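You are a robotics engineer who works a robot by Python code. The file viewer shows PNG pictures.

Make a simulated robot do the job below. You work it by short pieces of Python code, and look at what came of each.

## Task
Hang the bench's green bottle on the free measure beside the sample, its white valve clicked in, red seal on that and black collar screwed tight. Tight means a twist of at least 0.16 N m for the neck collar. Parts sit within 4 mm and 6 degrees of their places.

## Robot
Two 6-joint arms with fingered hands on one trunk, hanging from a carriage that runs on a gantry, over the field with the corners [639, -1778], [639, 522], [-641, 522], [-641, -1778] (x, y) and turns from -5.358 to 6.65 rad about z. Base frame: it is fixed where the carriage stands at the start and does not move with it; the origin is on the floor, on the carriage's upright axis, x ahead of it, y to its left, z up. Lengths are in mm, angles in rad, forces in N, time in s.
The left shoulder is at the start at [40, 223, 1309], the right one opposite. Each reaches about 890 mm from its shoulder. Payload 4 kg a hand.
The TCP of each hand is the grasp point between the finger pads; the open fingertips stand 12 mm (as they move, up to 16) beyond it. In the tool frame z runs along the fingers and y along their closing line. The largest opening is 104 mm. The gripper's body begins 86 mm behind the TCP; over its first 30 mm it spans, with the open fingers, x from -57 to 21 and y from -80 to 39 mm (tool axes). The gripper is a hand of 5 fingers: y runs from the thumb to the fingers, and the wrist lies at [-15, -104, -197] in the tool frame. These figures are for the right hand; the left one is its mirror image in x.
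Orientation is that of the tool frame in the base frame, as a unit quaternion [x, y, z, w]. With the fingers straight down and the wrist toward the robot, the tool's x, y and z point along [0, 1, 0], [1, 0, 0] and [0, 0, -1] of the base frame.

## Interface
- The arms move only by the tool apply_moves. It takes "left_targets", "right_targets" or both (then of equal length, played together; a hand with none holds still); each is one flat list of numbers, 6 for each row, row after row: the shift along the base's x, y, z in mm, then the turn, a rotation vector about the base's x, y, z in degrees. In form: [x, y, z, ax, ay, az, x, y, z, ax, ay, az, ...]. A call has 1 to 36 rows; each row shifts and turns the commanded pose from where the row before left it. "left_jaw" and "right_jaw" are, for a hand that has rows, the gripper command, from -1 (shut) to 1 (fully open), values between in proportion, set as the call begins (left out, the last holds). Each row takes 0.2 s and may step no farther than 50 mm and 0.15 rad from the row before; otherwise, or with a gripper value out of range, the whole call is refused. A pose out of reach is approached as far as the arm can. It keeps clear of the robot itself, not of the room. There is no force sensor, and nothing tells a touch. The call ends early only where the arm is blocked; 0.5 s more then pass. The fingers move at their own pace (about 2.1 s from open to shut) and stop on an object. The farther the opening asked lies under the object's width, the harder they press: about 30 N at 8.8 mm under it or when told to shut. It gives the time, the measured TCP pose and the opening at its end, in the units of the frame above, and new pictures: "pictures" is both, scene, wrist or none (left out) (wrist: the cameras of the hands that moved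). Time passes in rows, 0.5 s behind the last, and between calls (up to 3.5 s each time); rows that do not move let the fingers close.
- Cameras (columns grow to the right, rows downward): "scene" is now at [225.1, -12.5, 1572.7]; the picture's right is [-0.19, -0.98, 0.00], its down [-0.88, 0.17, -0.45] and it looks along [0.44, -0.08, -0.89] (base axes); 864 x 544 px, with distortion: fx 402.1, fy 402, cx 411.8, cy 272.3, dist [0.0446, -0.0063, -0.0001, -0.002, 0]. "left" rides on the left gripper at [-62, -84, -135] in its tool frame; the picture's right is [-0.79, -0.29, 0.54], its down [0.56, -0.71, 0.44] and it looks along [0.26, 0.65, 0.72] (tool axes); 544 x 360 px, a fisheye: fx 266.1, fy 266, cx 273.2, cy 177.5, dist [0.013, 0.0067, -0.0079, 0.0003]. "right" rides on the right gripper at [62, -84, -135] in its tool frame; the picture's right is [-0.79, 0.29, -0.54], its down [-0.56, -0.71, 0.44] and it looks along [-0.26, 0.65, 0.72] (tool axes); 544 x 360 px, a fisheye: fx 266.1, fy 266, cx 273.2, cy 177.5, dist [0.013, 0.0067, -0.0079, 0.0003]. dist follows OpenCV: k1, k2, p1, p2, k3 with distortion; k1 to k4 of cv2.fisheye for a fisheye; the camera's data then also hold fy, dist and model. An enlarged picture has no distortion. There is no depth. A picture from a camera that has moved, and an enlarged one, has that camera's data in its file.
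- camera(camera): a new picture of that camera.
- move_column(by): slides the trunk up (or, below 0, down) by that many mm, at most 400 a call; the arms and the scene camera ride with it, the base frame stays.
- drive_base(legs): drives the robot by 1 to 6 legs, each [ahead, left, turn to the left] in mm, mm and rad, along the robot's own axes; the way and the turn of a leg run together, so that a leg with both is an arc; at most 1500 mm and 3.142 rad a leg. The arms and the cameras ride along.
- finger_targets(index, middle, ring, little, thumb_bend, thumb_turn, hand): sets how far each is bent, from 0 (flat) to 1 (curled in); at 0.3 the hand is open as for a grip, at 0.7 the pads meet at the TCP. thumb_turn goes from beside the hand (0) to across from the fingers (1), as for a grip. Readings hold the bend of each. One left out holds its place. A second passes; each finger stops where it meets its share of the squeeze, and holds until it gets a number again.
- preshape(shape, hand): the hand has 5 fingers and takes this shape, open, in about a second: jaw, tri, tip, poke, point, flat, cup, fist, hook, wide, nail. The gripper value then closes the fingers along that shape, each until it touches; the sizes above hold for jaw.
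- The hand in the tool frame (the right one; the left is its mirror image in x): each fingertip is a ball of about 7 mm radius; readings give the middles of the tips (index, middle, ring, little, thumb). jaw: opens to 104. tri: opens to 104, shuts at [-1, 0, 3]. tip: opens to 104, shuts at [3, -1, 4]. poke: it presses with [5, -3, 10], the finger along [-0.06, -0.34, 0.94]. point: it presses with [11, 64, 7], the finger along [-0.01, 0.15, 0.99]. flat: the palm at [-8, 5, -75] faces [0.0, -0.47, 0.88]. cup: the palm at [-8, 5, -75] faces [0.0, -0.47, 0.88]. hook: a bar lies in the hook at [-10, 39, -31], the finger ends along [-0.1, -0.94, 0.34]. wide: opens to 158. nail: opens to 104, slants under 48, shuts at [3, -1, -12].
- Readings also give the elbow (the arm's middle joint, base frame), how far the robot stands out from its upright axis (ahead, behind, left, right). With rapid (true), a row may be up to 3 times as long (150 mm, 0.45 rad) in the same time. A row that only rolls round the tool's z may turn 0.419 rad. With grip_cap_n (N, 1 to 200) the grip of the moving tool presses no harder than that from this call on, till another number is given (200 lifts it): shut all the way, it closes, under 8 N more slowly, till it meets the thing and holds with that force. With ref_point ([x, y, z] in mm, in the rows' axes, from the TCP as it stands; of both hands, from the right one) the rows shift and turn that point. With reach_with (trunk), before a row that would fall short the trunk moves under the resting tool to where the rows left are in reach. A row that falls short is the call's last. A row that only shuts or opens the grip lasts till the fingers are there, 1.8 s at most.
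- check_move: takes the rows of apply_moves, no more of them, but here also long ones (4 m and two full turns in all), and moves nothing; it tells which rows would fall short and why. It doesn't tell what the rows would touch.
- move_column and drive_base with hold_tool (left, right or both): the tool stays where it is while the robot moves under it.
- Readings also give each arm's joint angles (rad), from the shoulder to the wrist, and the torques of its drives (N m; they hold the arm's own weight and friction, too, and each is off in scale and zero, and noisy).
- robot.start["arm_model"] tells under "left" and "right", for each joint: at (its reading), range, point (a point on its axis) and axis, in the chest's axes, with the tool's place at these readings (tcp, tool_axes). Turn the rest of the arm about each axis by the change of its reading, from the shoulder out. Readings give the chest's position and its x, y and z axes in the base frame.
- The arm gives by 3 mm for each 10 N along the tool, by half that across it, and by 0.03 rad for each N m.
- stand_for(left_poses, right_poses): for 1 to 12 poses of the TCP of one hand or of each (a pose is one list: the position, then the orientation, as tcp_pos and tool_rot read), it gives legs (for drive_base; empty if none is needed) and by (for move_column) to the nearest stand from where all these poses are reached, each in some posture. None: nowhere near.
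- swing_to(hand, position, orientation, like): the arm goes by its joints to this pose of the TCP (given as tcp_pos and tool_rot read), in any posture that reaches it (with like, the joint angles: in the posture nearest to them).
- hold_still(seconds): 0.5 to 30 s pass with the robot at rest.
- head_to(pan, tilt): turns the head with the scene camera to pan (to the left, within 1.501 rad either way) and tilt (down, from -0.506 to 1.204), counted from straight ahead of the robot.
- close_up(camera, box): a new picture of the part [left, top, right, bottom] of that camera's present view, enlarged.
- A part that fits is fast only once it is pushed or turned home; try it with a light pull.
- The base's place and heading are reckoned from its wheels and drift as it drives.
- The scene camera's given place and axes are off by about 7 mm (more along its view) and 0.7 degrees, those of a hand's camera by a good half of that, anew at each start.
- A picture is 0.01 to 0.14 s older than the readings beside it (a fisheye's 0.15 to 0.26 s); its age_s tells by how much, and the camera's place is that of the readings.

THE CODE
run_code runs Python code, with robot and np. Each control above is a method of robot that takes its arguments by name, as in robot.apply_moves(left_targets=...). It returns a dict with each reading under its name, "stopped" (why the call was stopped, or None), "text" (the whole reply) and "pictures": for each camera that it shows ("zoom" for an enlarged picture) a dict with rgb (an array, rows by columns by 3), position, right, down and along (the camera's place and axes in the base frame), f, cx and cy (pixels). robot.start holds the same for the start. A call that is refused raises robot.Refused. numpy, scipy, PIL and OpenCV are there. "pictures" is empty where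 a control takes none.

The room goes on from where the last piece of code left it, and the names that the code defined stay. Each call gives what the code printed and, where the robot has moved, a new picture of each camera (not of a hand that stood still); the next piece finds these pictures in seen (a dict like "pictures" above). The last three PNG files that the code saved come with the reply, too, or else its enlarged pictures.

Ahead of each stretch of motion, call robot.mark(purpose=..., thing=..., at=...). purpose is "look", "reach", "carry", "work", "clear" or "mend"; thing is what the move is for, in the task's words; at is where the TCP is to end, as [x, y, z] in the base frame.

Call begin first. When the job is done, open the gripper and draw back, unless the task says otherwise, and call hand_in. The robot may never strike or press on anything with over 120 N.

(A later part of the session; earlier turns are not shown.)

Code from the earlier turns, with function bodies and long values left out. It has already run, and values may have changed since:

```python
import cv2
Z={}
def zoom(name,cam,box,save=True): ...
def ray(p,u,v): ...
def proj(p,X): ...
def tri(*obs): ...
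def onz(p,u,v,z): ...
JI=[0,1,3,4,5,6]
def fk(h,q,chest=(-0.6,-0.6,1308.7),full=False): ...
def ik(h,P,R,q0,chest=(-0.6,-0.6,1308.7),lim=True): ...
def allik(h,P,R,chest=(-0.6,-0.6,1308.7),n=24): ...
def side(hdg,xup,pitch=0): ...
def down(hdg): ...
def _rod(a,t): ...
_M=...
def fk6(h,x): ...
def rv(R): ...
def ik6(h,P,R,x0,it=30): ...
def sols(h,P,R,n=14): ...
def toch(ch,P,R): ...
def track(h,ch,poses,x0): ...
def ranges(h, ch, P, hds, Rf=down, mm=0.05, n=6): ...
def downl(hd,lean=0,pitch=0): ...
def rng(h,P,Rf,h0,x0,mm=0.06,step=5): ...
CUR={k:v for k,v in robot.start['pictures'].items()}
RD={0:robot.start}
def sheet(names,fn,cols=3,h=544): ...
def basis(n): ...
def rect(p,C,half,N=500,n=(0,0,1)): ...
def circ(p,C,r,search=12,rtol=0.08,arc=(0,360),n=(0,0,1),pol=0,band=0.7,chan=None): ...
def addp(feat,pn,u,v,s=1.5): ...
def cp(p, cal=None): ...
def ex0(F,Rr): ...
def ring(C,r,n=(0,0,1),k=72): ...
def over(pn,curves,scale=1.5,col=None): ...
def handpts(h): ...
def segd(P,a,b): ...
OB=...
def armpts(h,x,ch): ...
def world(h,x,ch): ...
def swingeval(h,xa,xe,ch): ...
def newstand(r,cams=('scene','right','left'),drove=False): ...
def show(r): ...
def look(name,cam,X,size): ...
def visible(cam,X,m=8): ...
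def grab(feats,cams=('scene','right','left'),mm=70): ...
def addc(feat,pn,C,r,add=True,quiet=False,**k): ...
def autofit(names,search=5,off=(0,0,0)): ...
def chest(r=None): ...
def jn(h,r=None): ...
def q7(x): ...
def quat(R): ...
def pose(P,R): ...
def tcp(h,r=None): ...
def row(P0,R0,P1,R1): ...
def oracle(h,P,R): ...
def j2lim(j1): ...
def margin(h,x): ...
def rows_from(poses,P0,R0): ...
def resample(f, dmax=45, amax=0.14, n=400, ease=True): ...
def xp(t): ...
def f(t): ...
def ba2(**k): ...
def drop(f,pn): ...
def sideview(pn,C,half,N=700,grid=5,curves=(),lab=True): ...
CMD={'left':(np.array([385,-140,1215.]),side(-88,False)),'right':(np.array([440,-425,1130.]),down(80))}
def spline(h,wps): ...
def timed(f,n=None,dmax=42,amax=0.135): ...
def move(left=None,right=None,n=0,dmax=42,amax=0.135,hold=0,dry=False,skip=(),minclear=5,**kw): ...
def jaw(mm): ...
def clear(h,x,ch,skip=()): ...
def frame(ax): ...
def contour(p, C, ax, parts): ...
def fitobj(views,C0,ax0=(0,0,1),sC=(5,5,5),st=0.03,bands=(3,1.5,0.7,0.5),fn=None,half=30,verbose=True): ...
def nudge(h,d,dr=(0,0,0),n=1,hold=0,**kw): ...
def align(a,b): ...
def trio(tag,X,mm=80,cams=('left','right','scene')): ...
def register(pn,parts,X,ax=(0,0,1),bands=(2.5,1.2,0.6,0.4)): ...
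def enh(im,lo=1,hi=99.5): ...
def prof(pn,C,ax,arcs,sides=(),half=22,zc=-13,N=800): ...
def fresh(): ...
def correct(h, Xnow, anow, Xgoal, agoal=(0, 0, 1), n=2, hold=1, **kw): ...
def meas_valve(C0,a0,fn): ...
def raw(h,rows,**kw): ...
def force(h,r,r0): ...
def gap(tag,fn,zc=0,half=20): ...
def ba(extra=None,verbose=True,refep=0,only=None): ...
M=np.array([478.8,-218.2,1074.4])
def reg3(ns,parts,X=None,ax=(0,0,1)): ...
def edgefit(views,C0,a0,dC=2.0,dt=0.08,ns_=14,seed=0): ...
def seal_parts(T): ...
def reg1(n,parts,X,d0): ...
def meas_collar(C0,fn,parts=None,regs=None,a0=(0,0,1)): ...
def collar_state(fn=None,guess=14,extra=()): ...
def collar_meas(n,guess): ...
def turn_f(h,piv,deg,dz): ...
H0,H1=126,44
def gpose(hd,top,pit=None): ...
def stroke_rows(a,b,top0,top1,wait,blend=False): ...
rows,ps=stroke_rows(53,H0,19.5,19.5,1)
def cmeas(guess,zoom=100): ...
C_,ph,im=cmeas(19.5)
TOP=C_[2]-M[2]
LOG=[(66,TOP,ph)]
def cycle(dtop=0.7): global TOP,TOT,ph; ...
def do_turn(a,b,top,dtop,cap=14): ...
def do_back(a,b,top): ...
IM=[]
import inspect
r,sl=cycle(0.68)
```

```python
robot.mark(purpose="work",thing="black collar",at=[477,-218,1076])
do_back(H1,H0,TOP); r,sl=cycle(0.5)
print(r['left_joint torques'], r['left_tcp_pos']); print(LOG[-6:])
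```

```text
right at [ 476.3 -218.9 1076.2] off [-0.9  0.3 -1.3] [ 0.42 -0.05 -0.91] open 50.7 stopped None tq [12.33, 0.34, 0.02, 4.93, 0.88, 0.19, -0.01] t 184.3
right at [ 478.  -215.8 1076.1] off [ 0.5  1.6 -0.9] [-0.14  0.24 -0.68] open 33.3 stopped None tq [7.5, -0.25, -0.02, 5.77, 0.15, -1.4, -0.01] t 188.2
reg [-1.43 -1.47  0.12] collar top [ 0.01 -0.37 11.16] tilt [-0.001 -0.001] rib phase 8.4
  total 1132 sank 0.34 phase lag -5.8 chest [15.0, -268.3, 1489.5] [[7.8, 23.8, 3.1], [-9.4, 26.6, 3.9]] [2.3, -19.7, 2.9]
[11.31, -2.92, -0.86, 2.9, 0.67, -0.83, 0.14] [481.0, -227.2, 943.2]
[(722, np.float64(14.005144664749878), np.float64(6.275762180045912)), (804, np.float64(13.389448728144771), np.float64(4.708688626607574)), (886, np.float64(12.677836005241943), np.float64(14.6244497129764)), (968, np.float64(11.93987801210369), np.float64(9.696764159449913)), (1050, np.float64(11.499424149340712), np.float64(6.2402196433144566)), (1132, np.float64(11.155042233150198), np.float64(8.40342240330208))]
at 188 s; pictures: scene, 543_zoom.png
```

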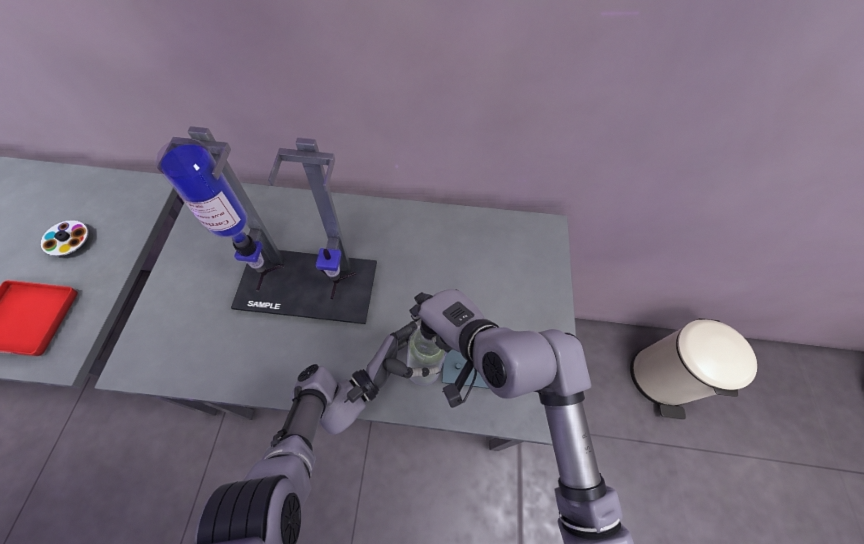

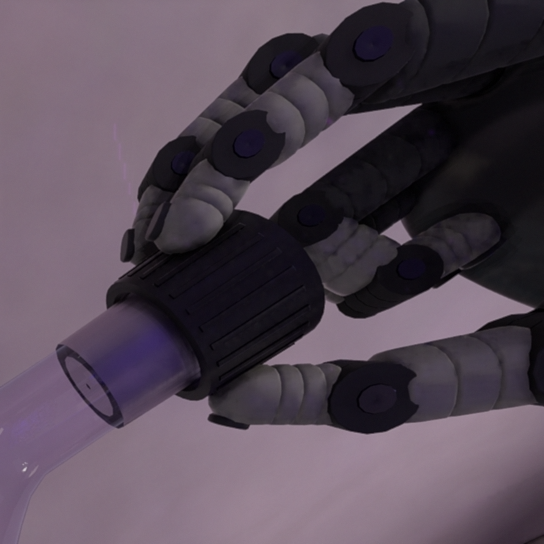

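```python
print(list(Z.keys())[-30:])
a=robot.close_up(camera='scene',box=[370,300,480,400])
b=robot.camera(camera='left'); c=robot.camera(camera='right')
from PIL import Image
Image.fromarray(a['pictures']['zoom']['rgb']).save('t1a.png');Image.fromarray(b['pictures']['left']['rgb']).save('t1b.png');Image.fromarray(c['pictures']['right']['rgb']).save('t1c.png')
```

```text
['r40_m', 's40_m', 'L41', 'l41_m', 'L42', 'l42_m', 'L43', 'l43_m', 'L44', 'l44_m', 'L45', 'l45_m', 'L46', 'l46_m', 'L47', 'l47_m', 'L48', 'l48_m', 'L49', 'l49_m', 'L50', 'l50_m', 'L51', 'l51_m', 'L52', 'l52_m', 'L53', 'l53_m', 'L54', 'l54_m']
at 188 s; pictures: t1a.png, t1b.png, t1c.png
```

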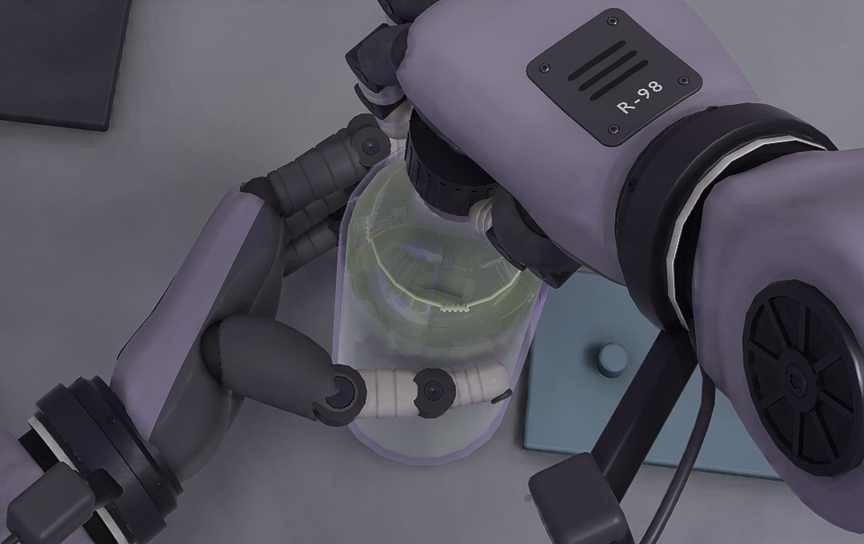

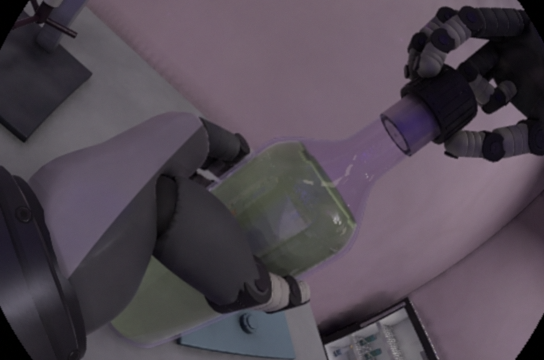

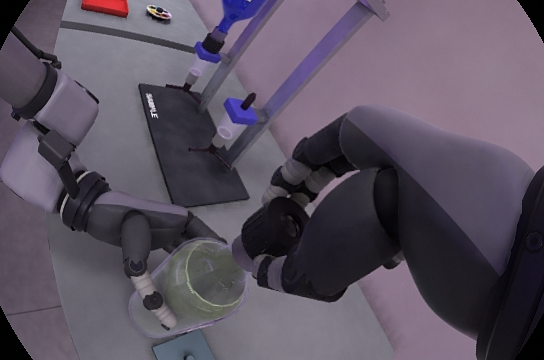

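```python
ims=[]
for k in ['L50','L51','L52','L53','L54']:
    a=Z[k]['rgb'][110:310,190:390];ims.append(cv2.resize(enh(a),None,fx=2.5,fy=2.5,interpolation=cv2.INTER_CUBIC))
sheet(ims,'t2a.png',3,500)
sheet([enh(Z[k]['rgb']) for k in ['l51_m','l52_m','l53_m','l54_m']],'t2b.png',2,544)
for s in range(44,55): print(s,RD[s]['right_joint torques'],RD[s]['left_joint torques'],RD[s]['right_joint angles'][-1],RD[s]['left_tcp_pos'],RD[s]['left_tool_rot'])
```

```text
44 [7.08, -0.44, 0.05, 5.46, 0.35, -0.56, -0.08] [11.76, -2.72, -0.86, 3.23, 0.51, -0.15, 0.28] 2.7 [480.1, -225.0, 943.0] [0.457, 0.54, -0.453, 0.543]
45 [6.99, -0.46, 0.06, 5.77, 0.44, -0.8, -0.13] [12.08, -2.35, -0.67, 3.14, 0.46, 0.06, 0.21] 2.704 [480.4, -225.6, 941.9] [0.457, 0.541, -0.453, 0.541]
46 [6.6, 0.02, -0.04, 5.3, 0.18, -0.78, -0.17] [11.7, -2.29, -0.99, 2.96, 0.38, -0.16, 0.15] 2.705 [479.2, -226.7, 942.5] [0.457, 0.54, -0.453, 0.542]
47 [6.67, 0.04, 0.04, 4.85, 0.11, -0.86, -0.19] [12.26, -3.0, -0.88, 2.98, 0.68, -0.82, 0.29] 2.709 [480.6, -226.8, 942.5] [0.457, 0.54, -0.453, 0.543]
48 [6.84, 0.18, 0.01, 5.46, 0.21, -0.78, -0.16] [12.35, -2.12, -0.93, 3.19, 0.6, -0.3, 0.28] 2.704 [479.7, -226.6, 942.3] [0.457, 0.54, -0.453, 0.542]
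49 [6.53, 0.26, 0.06, 5.08, 0.07, -0.82, -0.19] [11.84, -3.55, -0.88, 3.56, 0.85, -1.25, 0.31] 2.707 [479.3, -227.1, 943.3] [0.457, 0.54, -0.453, 0.542]
50 [7.36, -0.23, 0.07, 5.56, 0.18, -1.13, -0.17] [12.01, -3.21, -0.78, 3.38, 0.77, -1.53, 0.32] 2.705 [482.3, -227.1, 943.4] [0.456, 0.542, -0.454, 0.541]
51 [7.05, -0.24, 0.01, 5.55, 0.27, -0.95, -0.15] [12.86, -3.0, -1.07, 3.26, 0.75, -0.86, 0.34] 2.702 [480.6, -227.6, 943.3] [0.456, 0.541, -0.452, 0.543]
52 [6.42, 0.08, 0.01, 5.02, 0.02, -0.74, -0.18] [12.53, -3.31, -0.88, 3.74, 0.91, -1.32, 0.37] 2.704 [481.0, -226.7, 942.7] [0.456, 0.541, -0.454, 0.542]
53 [7.28, 0.2, 0.04, 6.13, 0.27, -1.15, -0.17] [11.9, -1.64, -0.83, 3.53, 0.73, -0.81, 0.32] 2.704 [481.0, -228.3, 942.5] [0.457, 0.54, -0.454, 0.542]
54 [7.5, -0.25, -0.02, 5.77, 0.15, -1.4, -0.01] [11.31, -2.92, -0.86, 2.9, 0.67, -0.83, 0.14] 2.697 [481.0, -227.2, 943.2] [0.457, 0.541, -0.457, 0.539]
at 188 s; pictures: t2a.png, t2b.png
```

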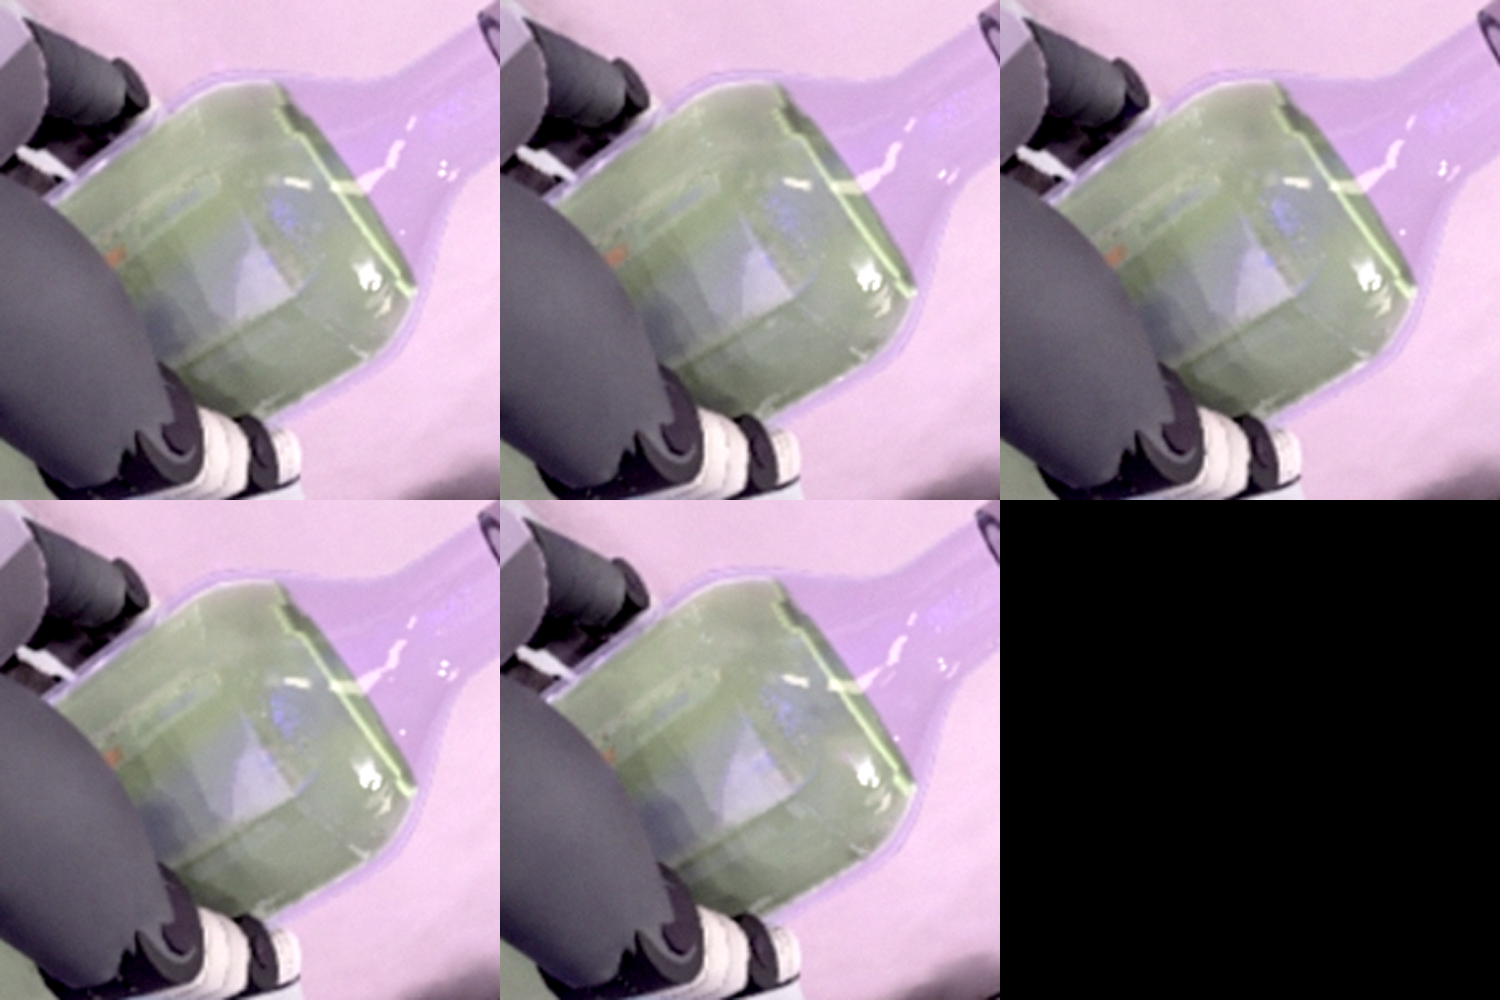

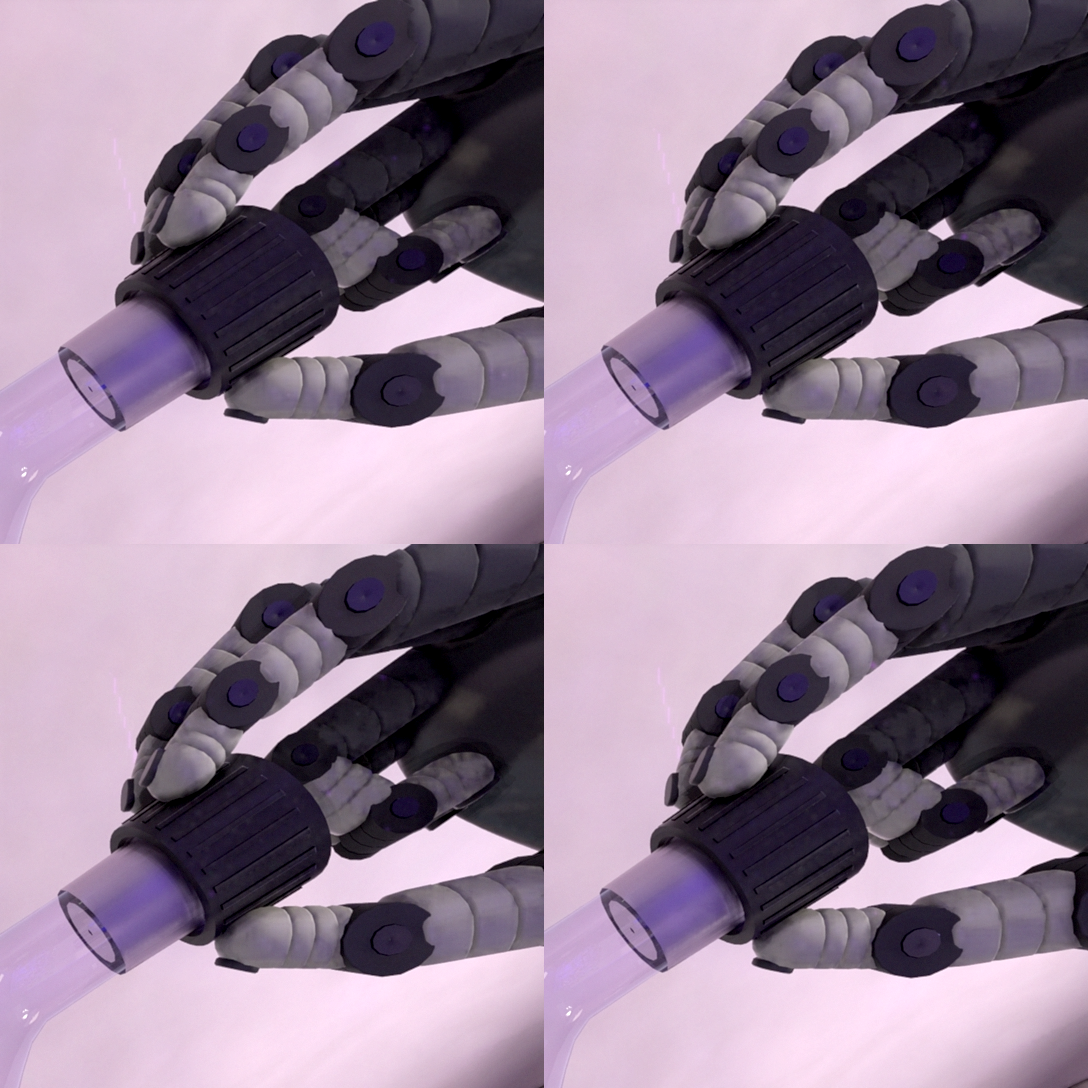

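```python
robot.mark(purpose="work",thing="black collar",at=[477,-218,1076])
HA=88
rb=do_back(H1,HA,TOP)
rows,_=stroke_rows(HA,HA-16,TOP,TOP-0.05,4);r=raw('right',rows+[0]*6,right_jaw=-1,grip_cap_n=20)
C_,ph2,im=cmeas(TOP);print('phase',ph,'->',ph2, r['left_joint torques'],r['right_fingertips'][:2],r['right_fingertips'][4],r['right_joint angles'])
```

```text
right at [ 476.1 -217.9 1075.4] off [-0.9  0.4 -1.8] [ 0.06 -0.06 -0.77] open 50.9 stopped None tq [9.73, 1.68, 0.07, 5.12, 0.89, -0.16, -0.02] t 190.3
right at [ 476.9 -218.2 1075.6] off [-0.2 -0.3 -1.5] [-0.38 -0.01 -0.05] open 31.5 stopped None tq [9.27, 1.46, 0.01, 4.8, 0.73, -0.91, 0.14] t 193.6
reg [-0.94 -1.68 -0.35] collar top [-0.05 -0.01 10.87] tilt [ 0.    -0.001] rib phase 8.7
phase 8.40342240330208 -> 8.676747688096587 [11.92, -4.31, -0.7, 3.72, 0.65, -0.82, 0.14] [[6.7, 20.9, 2.9], [-10.3, 27.3, 3.5]] [-2.6, -20.5, 2.4] [0.059, 0.145, 0.0, 1.801, -2.332, 1.311, 2.243]
at 194 s; pictures: scene, right, 551_zoom.png
```

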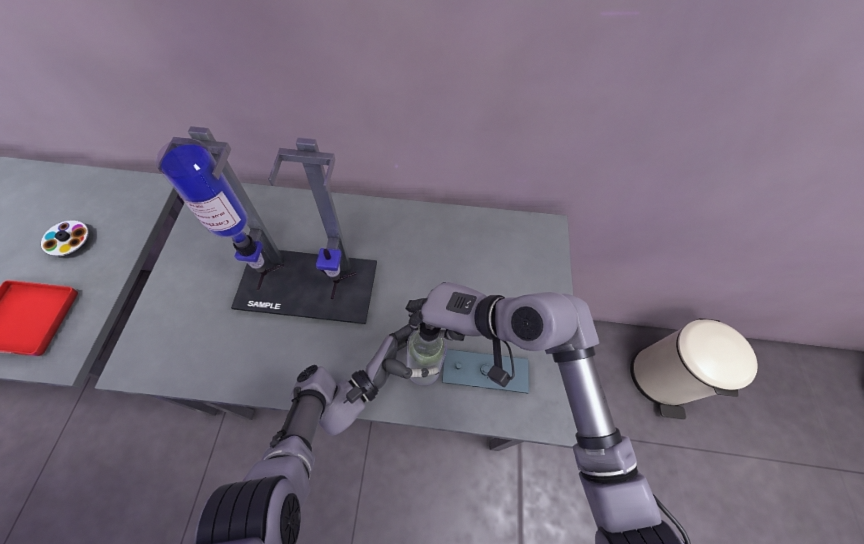

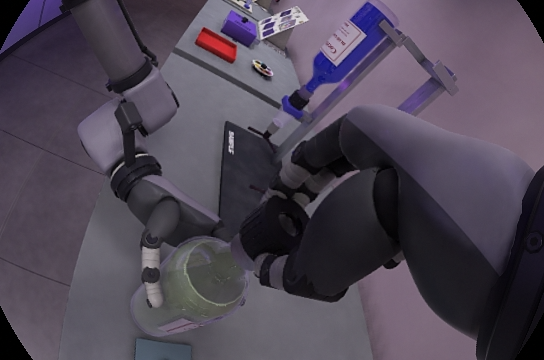

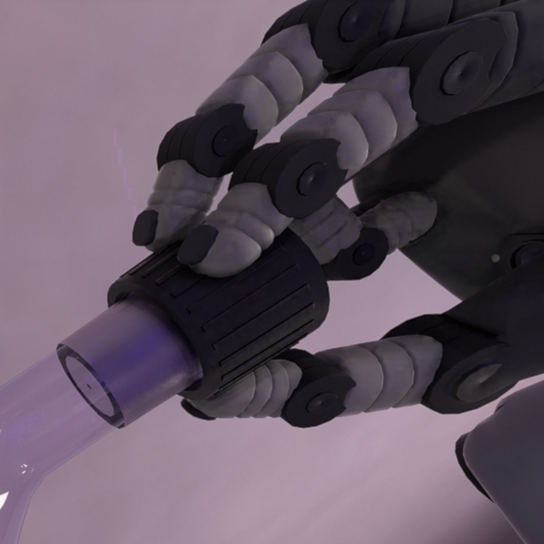

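```python
ph=ph2
rows,_=stroke_rows(HA-16,HA-25,TOP-0.05,TOP-0.05,0);r=raw('right',rows+[0]*6)
C_,ph2,im=cmeas(TOP);print('phase',ph,'->',ph2, r['left_joint torques'],r['right_fingertips'][:2],r['right_fingertips'][4],r['right_joint angles'])
sheet([enh(Z[k]['rgb']) for k in ['l54_m','l55_m','l56_m']],'t3b.png',3,544)
```

```text
right at [ 475.4 -217.4 1075.7] off [-1.8  0.3 -1.4] [-0.04  0.1  -0.45] open 31.5 stopped None tq [8.71, 1.38, 0.12, 4.81, 0.21, -1.21, 0.02] t 194.9
reg [-1.34 -1.46 -0.1 ] collar top [ 0.01  0.01 11.  ] tilt [-0.    -0.003] rib phase 8.8
phase 8.676747688096587 -> 8.833277325242179 [11.5, -3.54, -1.05, 2.47, 0.35, -0.96, 0.04] [[7.4, 20.1, 3.6], [-10.3, 27.3, 3.5]] [0.2, -20.4, 1.9] [0.007, 0.119, 0.0, 1.88, -2.449, 1.241, 2.396]
at 195 s; pictures: scene, right, t3b.png
```

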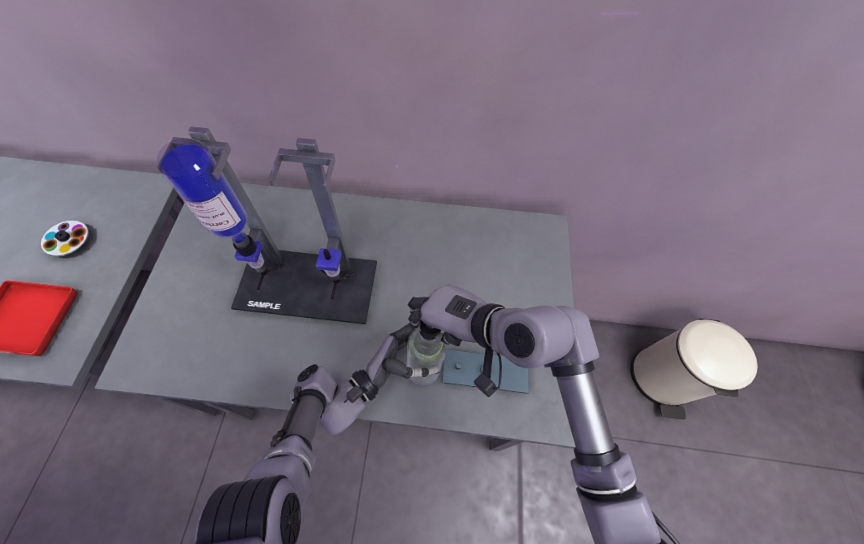

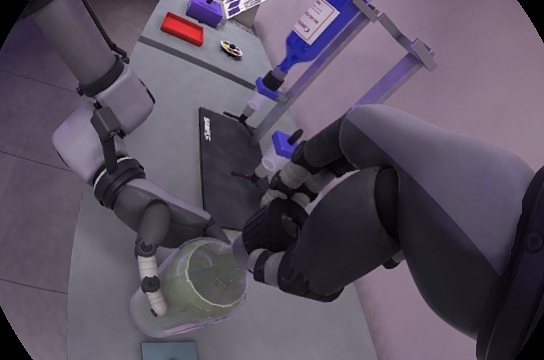

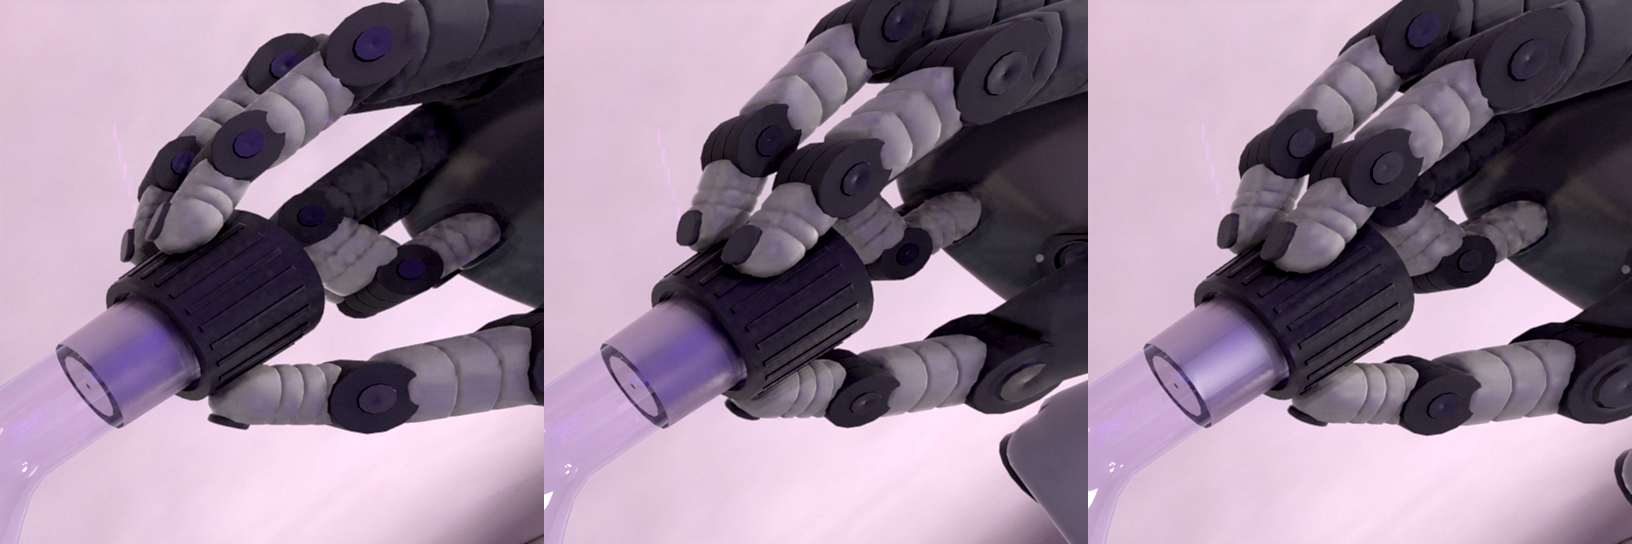

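```python
def wrench(h,r,r0,X):
    x=jn(h,r);p,R,PP,A=fk6(h,x);ch=chest(r);Xc,_=toch(ch,np.array(X),np.eye(3))
    J=np.hstack([np.cross(A,Xc-PP)/1000,A]);dt=np.array(r[h+'_joint torques'])[JI]-np.array(r0[h+'_joint torques'])[JI]
    return J,dt
J,dt=wrench('right',r,rb,M+[0,0,0]);print(J.round(3));print(dt)
for s in (52,53,54,55,56):
    J,_=wrench('right',RD[s],rb,M);print(s,J[-1].round(3),J[-2].round(3),J[-3].round(3),RD[s]['right_joint torques'])
# noise of readings at rest
for i in range(3): 
    a=robot.camera(camera='right');print({k:a[k] for k in a if 'torq' in k})
```

```text
[[ 0.415  0.     0.416  0.    -1.     0.   ]
 [ 0.001 -0.418 -0.128 -1.     0.    -0.007]
 [ 0.053  0.045  0.381 -0.001 -0.993  0.119]
 [-0.055  0.158  0.15   0.95   0.036  0.309]
 [-0.2    0.014 -0.099 -0.198  0.836  0.511]
 [-0.02   0.031  0.009  0.535  0.529 -0.659]]
[-1.02 -0.3  -0.31 -0.68 -1.05  0.04]
52 [-0.008  0.036  0.01   0.682  0.321 -0.657] [-0.185  0.017 -0.126 -0.131  0.938  0.322] [-0.048  0.184  0.122  0.933  0.007  0.36 ] [6.42, 0.08, 0.01, 5.02, 0.02, -0.74, -0.18]
53 [-0.008  0.036  0.009  0.683  0.322 -0.655] [-0.184  0.018 -0.125 -0.128  0.937  0.326] [-0.047  0.183  0.121  0.934  0.004  0.356] [7.28, 0.2, 0.04, 6.13, 0.27, -1.15, -0.17]
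54 [-0.009  0.036  0.009  0.68   0.323 -0.659] [-0.185  0.018 -0.125 -0.129  0.937  0.325] [-0.047  0.183  0.121  0.934  0.004  0.358] [7.5, -0.25, -0.02, 5.77, 0.15, -1.4, -0.01]
55 [-0.024  0.027  0.009  0.442  0.607 -0.66 ] [-0.207  0.009 -0.083 -0.2    0.784  0.587] [-0.053  0.147  0.162  0.959  0.033  0.283] [9.27, 1.46, 0.01, 4.8, 0.73, -0.91, 0.14]
56 [-0.02   0.031  0.009  0.535  0.529 -0.659] [-0.2    0.014 -0.099 -0.198  0.836  0.511] [-0.055  0.158  0.15   0.95   0.036  0.309] [8.71, 1.38, 0.12, 4.81, 0.21, -1.21, 0.02]
{}
{}
{}
at 195 s; pictures: none, as the robot has not moved
```

```python
ph=ph2;r56=r
rows,_=stroke_rows(HA-25,HA-37,TOP-0.05,TOP-0.05,2);r=raw('right',rows+[0]*6,right_jaw=-1,grip_cap_n=30)
C_,ph2,im=cmeas(TOP);print('phase',ph,'->',ph2, r['left_joint torques'],r['right_fingertips'][:2],r['right_fingertips'][4],r['right_joint angles'])
sheet([enh(Z[k]['rgb']) for k in ['l55_m','l56_m','l57_m']],'t4b.png',3,544)
```

```text
right at [ 478.3 -216.1 1077.3] off [1.  1.4 0.2] [-0.22  0.22 -0.34] open 25.7 stopped None tq [8.0, 1.35, 0.07, 5.39, -0.22, -1.36, -0.07] t 196.6
reg [-2.25 -1.51  0.46] collar top [ 0.87 -1.04 11.82] tilt [ 0.    -0.001] rib phase 8.9
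phase 8.833277325242179 -> 8.882756158828396 [10.39, -1.45, -0.57, 2.95, 0.36, -0.98, 0.04] [[7.1, 14.5, 1.6], [-10.1, 26.2, 4.0]] [4.4, -16.0, 1.9] [-0.047, 0.059, 0.0, 1.972, -2.644, 1.185, 2.588]
at 197 s; pictures: scene, right, t4b.png
```

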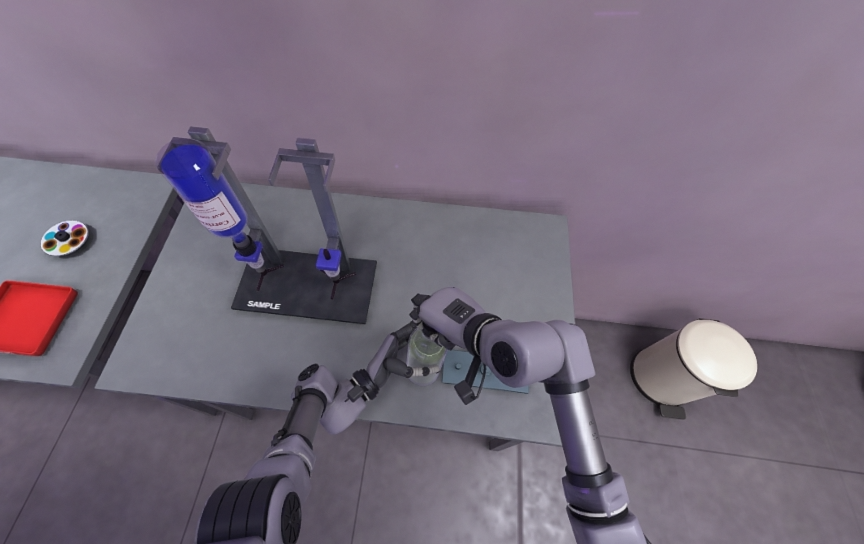

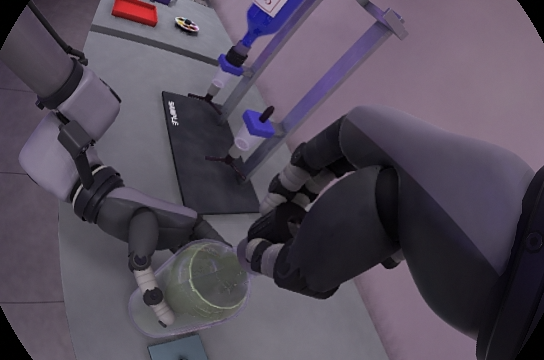

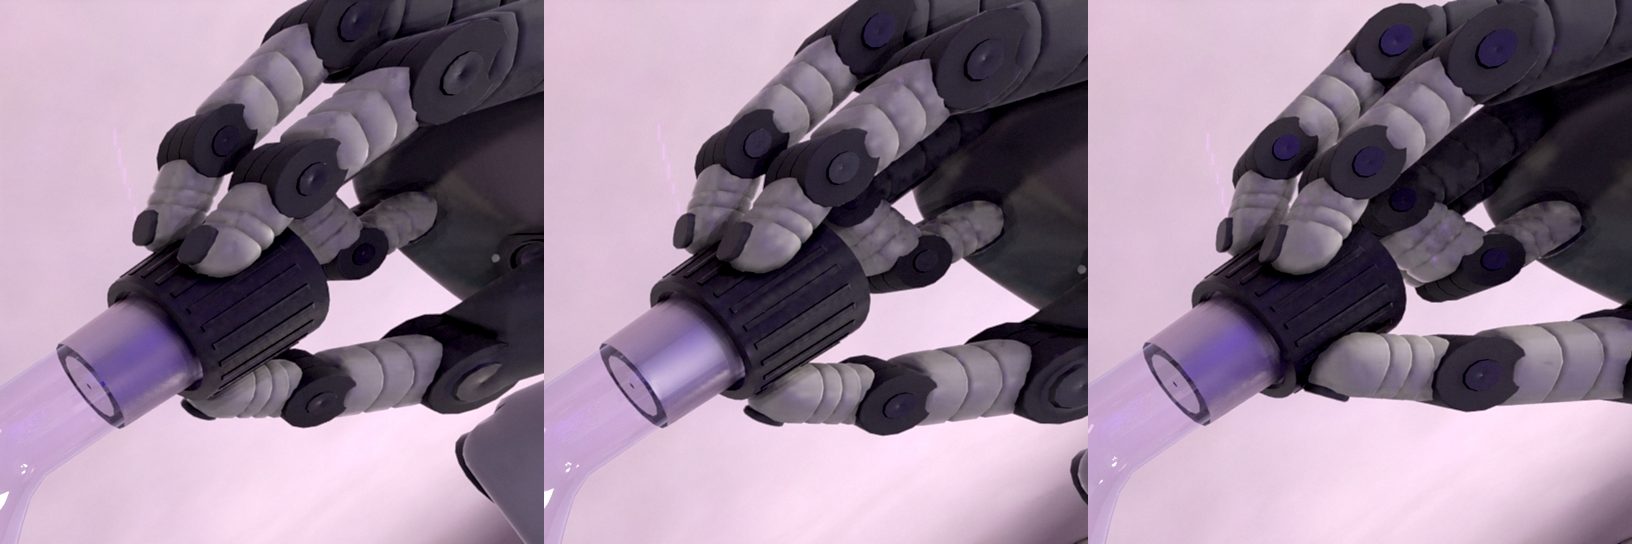

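```python
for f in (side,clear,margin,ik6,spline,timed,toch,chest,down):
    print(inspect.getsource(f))
print(OB); print(rng if not callable(rng) else (rng('left'),rng('right')))
```

```text
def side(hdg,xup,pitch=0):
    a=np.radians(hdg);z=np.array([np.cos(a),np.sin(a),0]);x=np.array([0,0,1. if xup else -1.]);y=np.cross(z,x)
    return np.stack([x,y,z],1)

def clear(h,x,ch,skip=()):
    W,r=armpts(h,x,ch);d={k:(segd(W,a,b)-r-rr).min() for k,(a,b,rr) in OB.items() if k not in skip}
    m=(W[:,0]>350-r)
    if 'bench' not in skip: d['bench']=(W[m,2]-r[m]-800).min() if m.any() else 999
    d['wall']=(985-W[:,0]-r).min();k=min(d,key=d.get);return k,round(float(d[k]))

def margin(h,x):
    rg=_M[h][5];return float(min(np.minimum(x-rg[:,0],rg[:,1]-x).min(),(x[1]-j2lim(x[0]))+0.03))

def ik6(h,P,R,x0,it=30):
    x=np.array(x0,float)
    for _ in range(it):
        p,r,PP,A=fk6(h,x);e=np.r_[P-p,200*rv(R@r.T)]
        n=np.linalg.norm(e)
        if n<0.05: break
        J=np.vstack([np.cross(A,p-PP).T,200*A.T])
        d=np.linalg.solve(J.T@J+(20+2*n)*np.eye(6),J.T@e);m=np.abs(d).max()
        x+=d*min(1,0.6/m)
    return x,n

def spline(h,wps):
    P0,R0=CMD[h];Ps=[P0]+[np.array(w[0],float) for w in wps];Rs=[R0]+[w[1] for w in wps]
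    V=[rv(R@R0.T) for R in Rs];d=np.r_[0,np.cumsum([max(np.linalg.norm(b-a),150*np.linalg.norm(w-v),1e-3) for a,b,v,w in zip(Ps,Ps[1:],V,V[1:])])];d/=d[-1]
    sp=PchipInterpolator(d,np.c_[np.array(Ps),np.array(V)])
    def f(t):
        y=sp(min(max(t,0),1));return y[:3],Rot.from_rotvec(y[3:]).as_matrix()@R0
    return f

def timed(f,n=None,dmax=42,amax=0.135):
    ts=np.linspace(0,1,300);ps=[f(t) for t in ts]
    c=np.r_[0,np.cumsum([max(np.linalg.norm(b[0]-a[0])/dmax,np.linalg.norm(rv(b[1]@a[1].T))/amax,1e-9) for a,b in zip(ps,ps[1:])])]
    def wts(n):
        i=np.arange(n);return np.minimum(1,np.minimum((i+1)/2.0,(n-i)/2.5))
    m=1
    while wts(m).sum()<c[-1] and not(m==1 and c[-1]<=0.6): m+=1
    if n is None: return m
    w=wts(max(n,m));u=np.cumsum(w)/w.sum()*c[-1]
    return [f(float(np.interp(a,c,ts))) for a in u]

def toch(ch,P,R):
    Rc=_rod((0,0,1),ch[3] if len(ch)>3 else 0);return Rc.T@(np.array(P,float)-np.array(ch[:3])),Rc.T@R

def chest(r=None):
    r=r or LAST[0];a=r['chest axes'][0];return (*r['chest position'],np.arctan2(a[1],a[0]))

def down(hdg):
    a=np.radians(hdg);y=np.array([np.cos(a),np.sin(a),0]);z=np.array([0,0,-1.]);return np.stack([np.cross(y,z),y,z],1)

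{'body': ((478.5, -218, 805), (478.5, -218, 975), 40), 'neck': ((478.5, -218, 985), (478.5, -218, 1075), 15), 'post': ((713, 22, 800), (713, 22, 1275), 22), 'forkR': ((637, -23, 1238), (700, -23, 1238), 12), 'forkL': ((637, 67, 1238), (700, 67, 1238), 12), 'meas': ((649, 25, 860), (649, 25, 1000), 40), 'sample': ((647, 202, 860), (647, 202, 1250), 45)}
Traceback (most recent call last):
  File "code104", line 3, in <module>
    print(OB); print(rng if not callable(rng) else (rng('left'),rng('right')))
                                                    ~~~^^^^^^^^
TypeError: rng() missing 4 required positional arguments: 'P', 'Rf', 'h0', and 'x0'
at 197 s; pictures: none, as the robot has not moved
```

```python
print(_M['left'][5],_M['right'][5])
SP=np.array([648.4,21.5,1013.1])
def hangpose(hd,lift,back=0,side_=0):
    R=side(hd,True);return np.array([SP[0]-back,SP[1]+side_,1127+lift])+7.5*R[:,2],R
res=[]
ch0=chest()
for cz in (1560,1620):
  for yaw in (0.314,0.15,0,-0.15,-0.3):
    for cx in (15,60,110,160):
      for cy in (-330,-268,-200):
        ch=(cx,cy,cz,yaw)
        for hd in (-40,-25,-10,5,20):
            x=np.array([0.08,0.02,1.12,2.04,-0.74,2.56]);mm=9;ok=True
            for P,R in (hangpose(hd,36,90),hangpose(hd,36),hangpose(hd,-5)):
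                x,e=ik6('left',*toch(ch,P,R),x)
                if e>0.5: ok=False;break
                mm=min(mm,margin('left',x))
            if ok and mm>0.1: res.append((round(mm,2),cz,yaw,cx,cy,hd,x.round(2)))
res.sort(key=lambda a:np.hypot(a[3]-15,a[4]+268)+400*abs(a[2]-0.314))
for a in res[:50]: print(a)
```

```text
[[-1.152  2.967]
 [-0.401  2.566]
 [ 0.035  2.513]
 [-2.862  2.862]
 [-2.007  2.007]
 [-3.002  3.002]] [[-1.152  2.967]
 [-0.401  2.566]
 [ 0.035  2.513]
 [-2.862  2.862]
 [-2.007  2.007]
 [-3.002  3.002]]
(0.11, 1620, 0, 15, -268, 20, array([ 0.23,  0.26,  1.04,  2.38, -0.51,  2.53]))
(0.17, 1620, -0.15, 15, -268, -10, array([ 0.37,  0.5 ,  0.65,  2.3 , -1.15,  2.65]))
(0.14, 1620, -0.15, 15, -268, 5, array([ 0.16,  0.47,  0.99,  2.47, -0.75,  2.61]))
(0.17, 1620, 0, 15, -330, 5, array([ 0.47,  0.4 ,  0.57,  2.29, -1.01,  2.59]))
(0.22, 1620, 0, 15, -330, 20, array([ 0.28,  0.36,  0.9 ,  2.46, -0.62,  2.52]))
(0.15, 1620, 0, 60, -330, 5, array([ 0.22,  0.45,  0.94,  2.34, -0.89,  2.68]))
(0.19, 1620, -0.15, 60, -268, -10, array([ 0.14,  0.54,  0.96,  2.39, -1.04,  2.69]))
(0.14, 1620, 0, 110, -330, -10, array([ 0.22,  0.52,  0.87,  2.28, -1.21,  2.72]))
(0.12, 1620, 0, 110, -330, 5, array([ 0.04,  0.5 ,  1.14,  2.43, -0.83,  2.68]))
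(0.11, 1620, -0.15, 15, -200, 5, array([ 0.13,  0.36,  1.14,  2.35, -0.62,  2.65]))
(0.16, 1620, -0.15, 60, -200, 5, array([-0.02,  0.38,  1.3 ,  2.41, -0.57,  2.63]))
(0.11, 1620, 0, 160, -268, -40, array([ 0.47,  0.46,  0.53,  1.93, -1.76,  2.65]))
(0.12, 1620, 0, 160, -268, -10, array([-0.05,  0.49,  1.27,  2.29, -1.  ,  2.77]))
(0.12, 1620, 0, 160, -268, 5, array([-0.16,  0.44,  1.43,  2.41, -0.68,  2.66]))
(0.18, 1620, -0.15, 110, -268, -25, array([ 0.15,  0.59,  0.88,  2.31, -1.35,  2.71]))
(0.16, 1620, 0, 160, -330, -25, array([ 0.28,  0.56,  0.72,  2.18, -1.54,  2.7 ]))
(0.16, 1620, 0, 160, -330, -10, array([ 0.02,  0.58,  1.08,  2.39, -1.14,  2.72]))
(0.1, 1620, -0.15, 110, -200, -40, array([ 0.32,  0.48,  0.76,  2.07, -1.57,  2.74]))
(0.1, 1620, -0.15, 110, -200, -25, array([ 0.07,  0.5 ,  1.11,  2.24, -1.18,  2.78]))
(0.16, 1620, -0.15, 110, -200, -10, array([-0.08,  0.47,  1.32,  2.36, -0.83,  2.72]))
(0.19, 1620, -0.3, 15, -200, -25, array([ 0.33,  0.56,  0.63,  2.3 , -1.32,  2.65]))
(0.16, 1620, -0.3, 60, -200, -25, array([ 0.09,  0.6 ,  0.95,  2.42, -1.19,  2.69]))
(0.18, 1620, -0.15, 160, -268, -40, array([ 0.21,  0.61,  0.77,  2.2 , -1.66,  2.69]))
(0.13, 1620, -0.15, 160, -268, -25, array([-0.05,  0.64,  1.09,  2.43, -1.27,  2.69]))
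(0.11, 1620, -0.15, 160, -200, -40, array([ 0.09,  0.53,  1.05,  2.18, -1.47,  2.78]))
(0.16, 1620, -0.15, 160, -200, -25, array([-0.1 ,  0.54,  1.29,  2.32, -1.12,  2.76]))
(0.12, 1620, -0.15, 160, -200, -10, array([-0.23,  0.51,  1.44,  2.45, -0.8 ,  2.65]))
(0.21, 1620, -0.3, 110, -200, -40, array([ 0.11,  0.63,  0.88,  2.32, -1.48,  2.7 ]))
(0.16, 1620, -0.3, 160, -200, -40, array([-0.1 ,  0.67,  1.1 ,  2.42, -1.38,  2.68]))
at 197 s; pictures: none, as the robot has not moved
```

```python
def evalstand(ch,hd,pr=True,back=75):
    x=np.array([0.08,0.02,1.12,2.04,-0.74,2.56]);out=[]
    for P,R in (hangpose(hd,35,back),hangpose(hd,35),hangpose(hd,-5),hangpose(hd,0,120)):
        x,e=ik6('left',*toch(ch,P,R),x);out.append((round(margin('left',x),2),round(e,1),x.round(2).tolist(),clear('left',x,ch)))
    if pr:
        print(ch,hd)
        for o in out: print('   ',o)
    return min(o[0] if o[1]<0.5 else -9 for o in out[:3])
for ch,hd in (((15,-330,1620,0),20),((15,-268,1620,-0.15),5),((15,-268,1620,-0.15),-10),((15,-268,1620,-0.15),20),((15,-268,1620,-0.3),0),((60,-330,1620,-0.1),5),((15,-268,1620,0),20),((15,-268,1620,0.314),40)): evalstand(ch,hd)
```

```text
(15, -330, 1620, 0) 20
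    (0.32, np.float64(0.0), [-0.05, 0.47, 1.44, 2.48, -0.39, 2.68], ('forkR', 37))
    (0.23, np.float64(0.0), [0.19, 0.39, 1.19, 2.28, -0.47, 2.78], ('forkR', 5))
    (0.4, np.float64(0.0), [0.28, 0.36, 0.9, 2.46, -0.62, 2.52], ('post', 31))
    (0.15, np.float64(0.0), [-0.13, 0.47, 1.36, 2.71, -0.51, 2.43], ('forkR', 93))
(15, -268, 1620, -0.15) 5
    (0.21, np.float64(0.0), [-0.17, 0.6, 1.45, 2.66, -0.54, 2.61], ('forkR', 48))
    (0.23, np.float64(0.0), [0.08, 0.52, 1.24, 2.41, -0.61, 2.77], ('forkR', 5))
    (0.39, np.float64(0.0), [0.16, 0.47, 0.99, 2.47, -0.75, 2.61], ('forkR', 44))
    (0.09, np.float64(0.0), [-0.24, 0.57, 1.38, 2.78, -0.64, 2.44], ('forkR', 105))
(15, -268, 1620, -0.15) -10
    (0.23, np.float64(0.0), [-0.06, 0.64, 1.3, 2.49, -0.87, 2.77], ('forkR', 61))
    (0.18, np.float64(0.0), [0.22, 0.56, 1.0, 2.31, -0.99, 2.83], ('forkR', 6))
    (0.35, np.float64(0.0), [0.37, 0.5, 0.65, 2.3, -1.15, 2.65], ('post', 41))
    (0.3, np.float64(0.0), [-0.14, 0.62, 1.25, 2.56, -0.93, 2.64], ('sample', 104))
(15, -268, 1620, -0.15) 20
    (-0.19, np.float64(0.0), [-0.2, 0.52, 1.48, 3.05, -0.33, 2.17], ('forkR', 37))
    (0.19, np.float64(0.0), [0.02, 0.46, 1.33, 2.67, -0.32, 2.48], ('forkR', 5))
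    (0.1, np.float64(0.0), [0.09, 0.41, 1.1, 2.76, -0.47, 2.33], ('post', 31))
    (-0.27, np.float64(0.0), [-0.28, 0.48, 1.42, 3.13, -0.47, 2.04], ('forkR', 93))
(15, -268, 1620, -0.3) 0
    (-0.22, np.float64(0.0), [-0.32, 0.77, 1.37, 3.09, -0.67, 2.34], ('forkR', 52))
    (0.06, np.float64(0.0), [-0.07, 0.71, 1.19, 2.8, -0.69, 2.57], ('forkR', 5))
    (0.12, np.float64(0.0), [0.03, 0.63, 0.97, 2.74, -0.83, 2.51], ('forkR', 44))
    (-0.24, np.float64(0.0), [-0.38, 0.71, 1.31, 3.1, -0.77, 2.25], ('sample', 109))
(60, -330, 1620, -0.1) 5
    (0.05, np.float64(0.0), [-0.23, 0.71, 1.4, 2.81, -0.67, 2.54], ('forkR', 48))
    (0.28, np.float64(0.0), [0.01, 0.62, 1.22, 2.54, -0.71, 2.72], ('forkR', 5))
    (0.33, np.float64(0.0), [0.1, 0.55, 0.99, 2.54, -0.85, 2.61], ('forkR', 44))
    (-0.02, np.float64(0.0), [-0.3, 0.67, 1.33, 2.88, -0.78, 2.41], ('forkR', 105))
(15, -268, 1620, 0) 20
    (0.13, np.float64(0.0), [-0.08, 0.31, 1.57, 2.15, -0.31, 2.87], ('forkR', 37))
    (0.12, np.float64(0.0), [0.15, 0.26, 1.32, 2.07, -0.37, 2.88], ('forkR', 5))
    (0.47, np.float64(0.0), [0.23, 0.26, 1.04, 2.38, -0.51, 2.53], ('post', 31))
    (0.31, np.float64(0.0), [-0.16, 0.35, 1.47, 2.55, -0.41, 2.47], ('forkR', 93))
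(15, -268, 1620, 0.314) 40
    (0.03, np.float64(0.0), [0.1, -0.19, 1.41, 1.65, -0.24, 2.87], ('forkR', 23))
    (0.14, np.float64(0.0), [0.39, -0.13, 0.95, 2.33, -0.29, 2.24], ('forkR', 3))
    (0.06, np.float64(0.4), [0.64, -0.09, 0.26, 2.81, -0.68, 1.76], ('post', 11))
    (0.12, np.float64(0.0), [0.01, -0.1, 1.37, 2.11, -0.3, 2.48], ('forkR', 80))
at 197 s; pictures: none, as the robot has not moved
```

```python
best=[]
for cx in (0,15,40):
  for cy in (-320,-340,-360):
    for yaw in (0.05,0,-0.05):
      for hd in (5,10,15,20):
        best.append((evalstand((cx,cy,1615,yaw),hd,False),cx,cy,yaw,hd))
best.sort(reverse=True);print(best[:14])
def camof(h,P,R):
    sx=1 if h=='right' else -1
    p=dict(CUR[h]);p['position']=P+R@np.array([62*sx,-84,-135.]);p['right']=R@np.array([-0.79,0.29*sx,-0.54*sx]);p['down']=R@np.array([-0.56*sx,-0.71,0.44]);p['along']=R@np.array([-0.26*sx,0.65,0.72]);return p
def ride(P,R,c0,c1):
    Pc,Rc=toch(c0,P,R);Q=_rod((0,0,1),c1[3]);return Q@Pc+np.array(c1[:3]),Q@Rc
CH1=(15,-345,1615,0.0)
print(CMD['right'][0])
for hdg in (44,60,75):
    P=np.array([495,-250,1140.]);R=_rod((0,0,1),np.radians(hdg-51))@CMD['right'][1]
    P2,R2=ride(P,R,chest(),CH1);c=camof('right',P2,R2);print(hdg,P2.round(),c['position'].round(),proj(c,SP).round(),proj(c,SP+[0,0,230]).round())
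```

```text
[(0.25, 0, -320, -0.05, 20), (0.24, 0, -360, 0, 20), (0.24, 0, -360, -0.05, 15), (0.23, 15, -340, -0.05, 15), (0.23, 15, -360, 0, 20), (0.23, 0, -340, -0.05, 15), (0.23, 0, -360, -0.05, 10), (0.22, 15, -360, -0.05, 10), (0.22, 0, -340, 0, 20), (0.21, 40, -340, 0, 20), (0.21, 40, -360, -0.05, 5), (0.21, 15, -320, -0.05, 15), (0.21, 15, -360, -0.05, 5), (0.21, 0, -320, -0.05, 15)]
[ 477.339 -217.486 1077.115]
44 [ 477. -475. 1266.] [ 351. -468. 1380.] [[110.  69.]] [[147. -23.]]
60 [ 477. -475. 1266.] [ 354. -503. 1380.] [[166.  82.]] [[210.   3.]]
75 [ 477. -475. 1266.] [ 365. -534. 1380.] [[213. 103.]] [[262.  33.]]
at 197 s; pictures: none, as the robot has not moved
```

```python
Pr=np.array([515,-250,1140.]);Rr=_rod((0,0,1),np.radians(63-51))@CMD['right'][1]
robot.mark(purpose="clear",thing="black collar",at=Pr.tolist())
P0,R0=CMD['right']
f=spline('right',[(P0+[0,0,36],R0),(Pr,Rr)])
ps=timed(f,None,30,0.1);rows=[0.0]*6+rows_from(ps,P0,R0)+[0.0]*6
print(np.array(rows).reshape(-1,6).round(1));print(robot.check_move(right_targets=rows)['text'])
r=raw('right',rows,right_jaw=jaw(58))
C_,ph3,im=cmeas(TOP);print('phase',ph2,'->',ph3)
Image.fromarray(im[0]).save('t5a.png')
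```

```text
Traceback (most recent call last):
  File "code108", line 5, in <module>
    ps=timed(f,None,30,0.1);rows=[0.0]*6+rows_from(ps,P0,R0)+[0.0]*6
                                         ~~~~~~~~~^^^^^^^^^^
  File "code34", line 4, in rows_from
    for P,R in poses:
               ^^^^^
TypeError: 'int' object is not iterable
at 197 s; pictures: none, as the robot has not moved
```

```python
ps=timed(f,timed(f,None,30,0.1),30,0.1);rows=[0.0]*6+rows_from(ps,P0,R0)+[0.0]*6
print(np.array(rows).reshape(-1,6).round(1));t=robot.check_move(right_targets=rows)['text'];print(t)
if t.startswith('every row'):
    r=raw('right',rows,right_jaw=jaw(58))
    C_,ph3,im=cmeas(TOP);print('phase',ph2,'->',ph3)
    Image.fromarray(im[0]).save('t5a.png')
```

```text
[[  0.    0.    0.    0.    0.    0. ]
 [  0.    0.   14.1   0.    0.    0. ]
 [  1.3  -1.1  27.9   0.    0.    0.4]
 [ 16.1 -13.9  14.7   0.    0.    5.1]
 [ 13.5 -11.7   4.9   0.    0.    4.3]
 [  6.8  -5.8   1.3   0.    0.    2.2]
 [  0.    0.    0.    0.    0.    0. ]]
every row is in reach
right fingertips at the last pose, as now bent (base frame): [[515.0, -233.0, 1139.0], [536.0, -231.0, 1140.0], [530.0, -278.0, 1202.0], [542.0, -289.0, 1206.0], [504.0, -261.0, 1133.0]]
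right at [ 514.1 -250.1 1139.4] off [-0.9 -0.1 -0.6] [-0.21 -0.16 -0.96] open 57.3 stopped None tq [8.93, 2.8, -0.04, 4.88, 0.73, -0.56, -0.02] t 199.5
reg [-3.02 -0.31  0.89] collar top [-2.54  2.83 12.15] tilt [0.001 0.001] rib phase 9.0
phase 8.882756158828396 -> 9.010876812750556
at 200 s; pictures: scene, right, t5a.png
```

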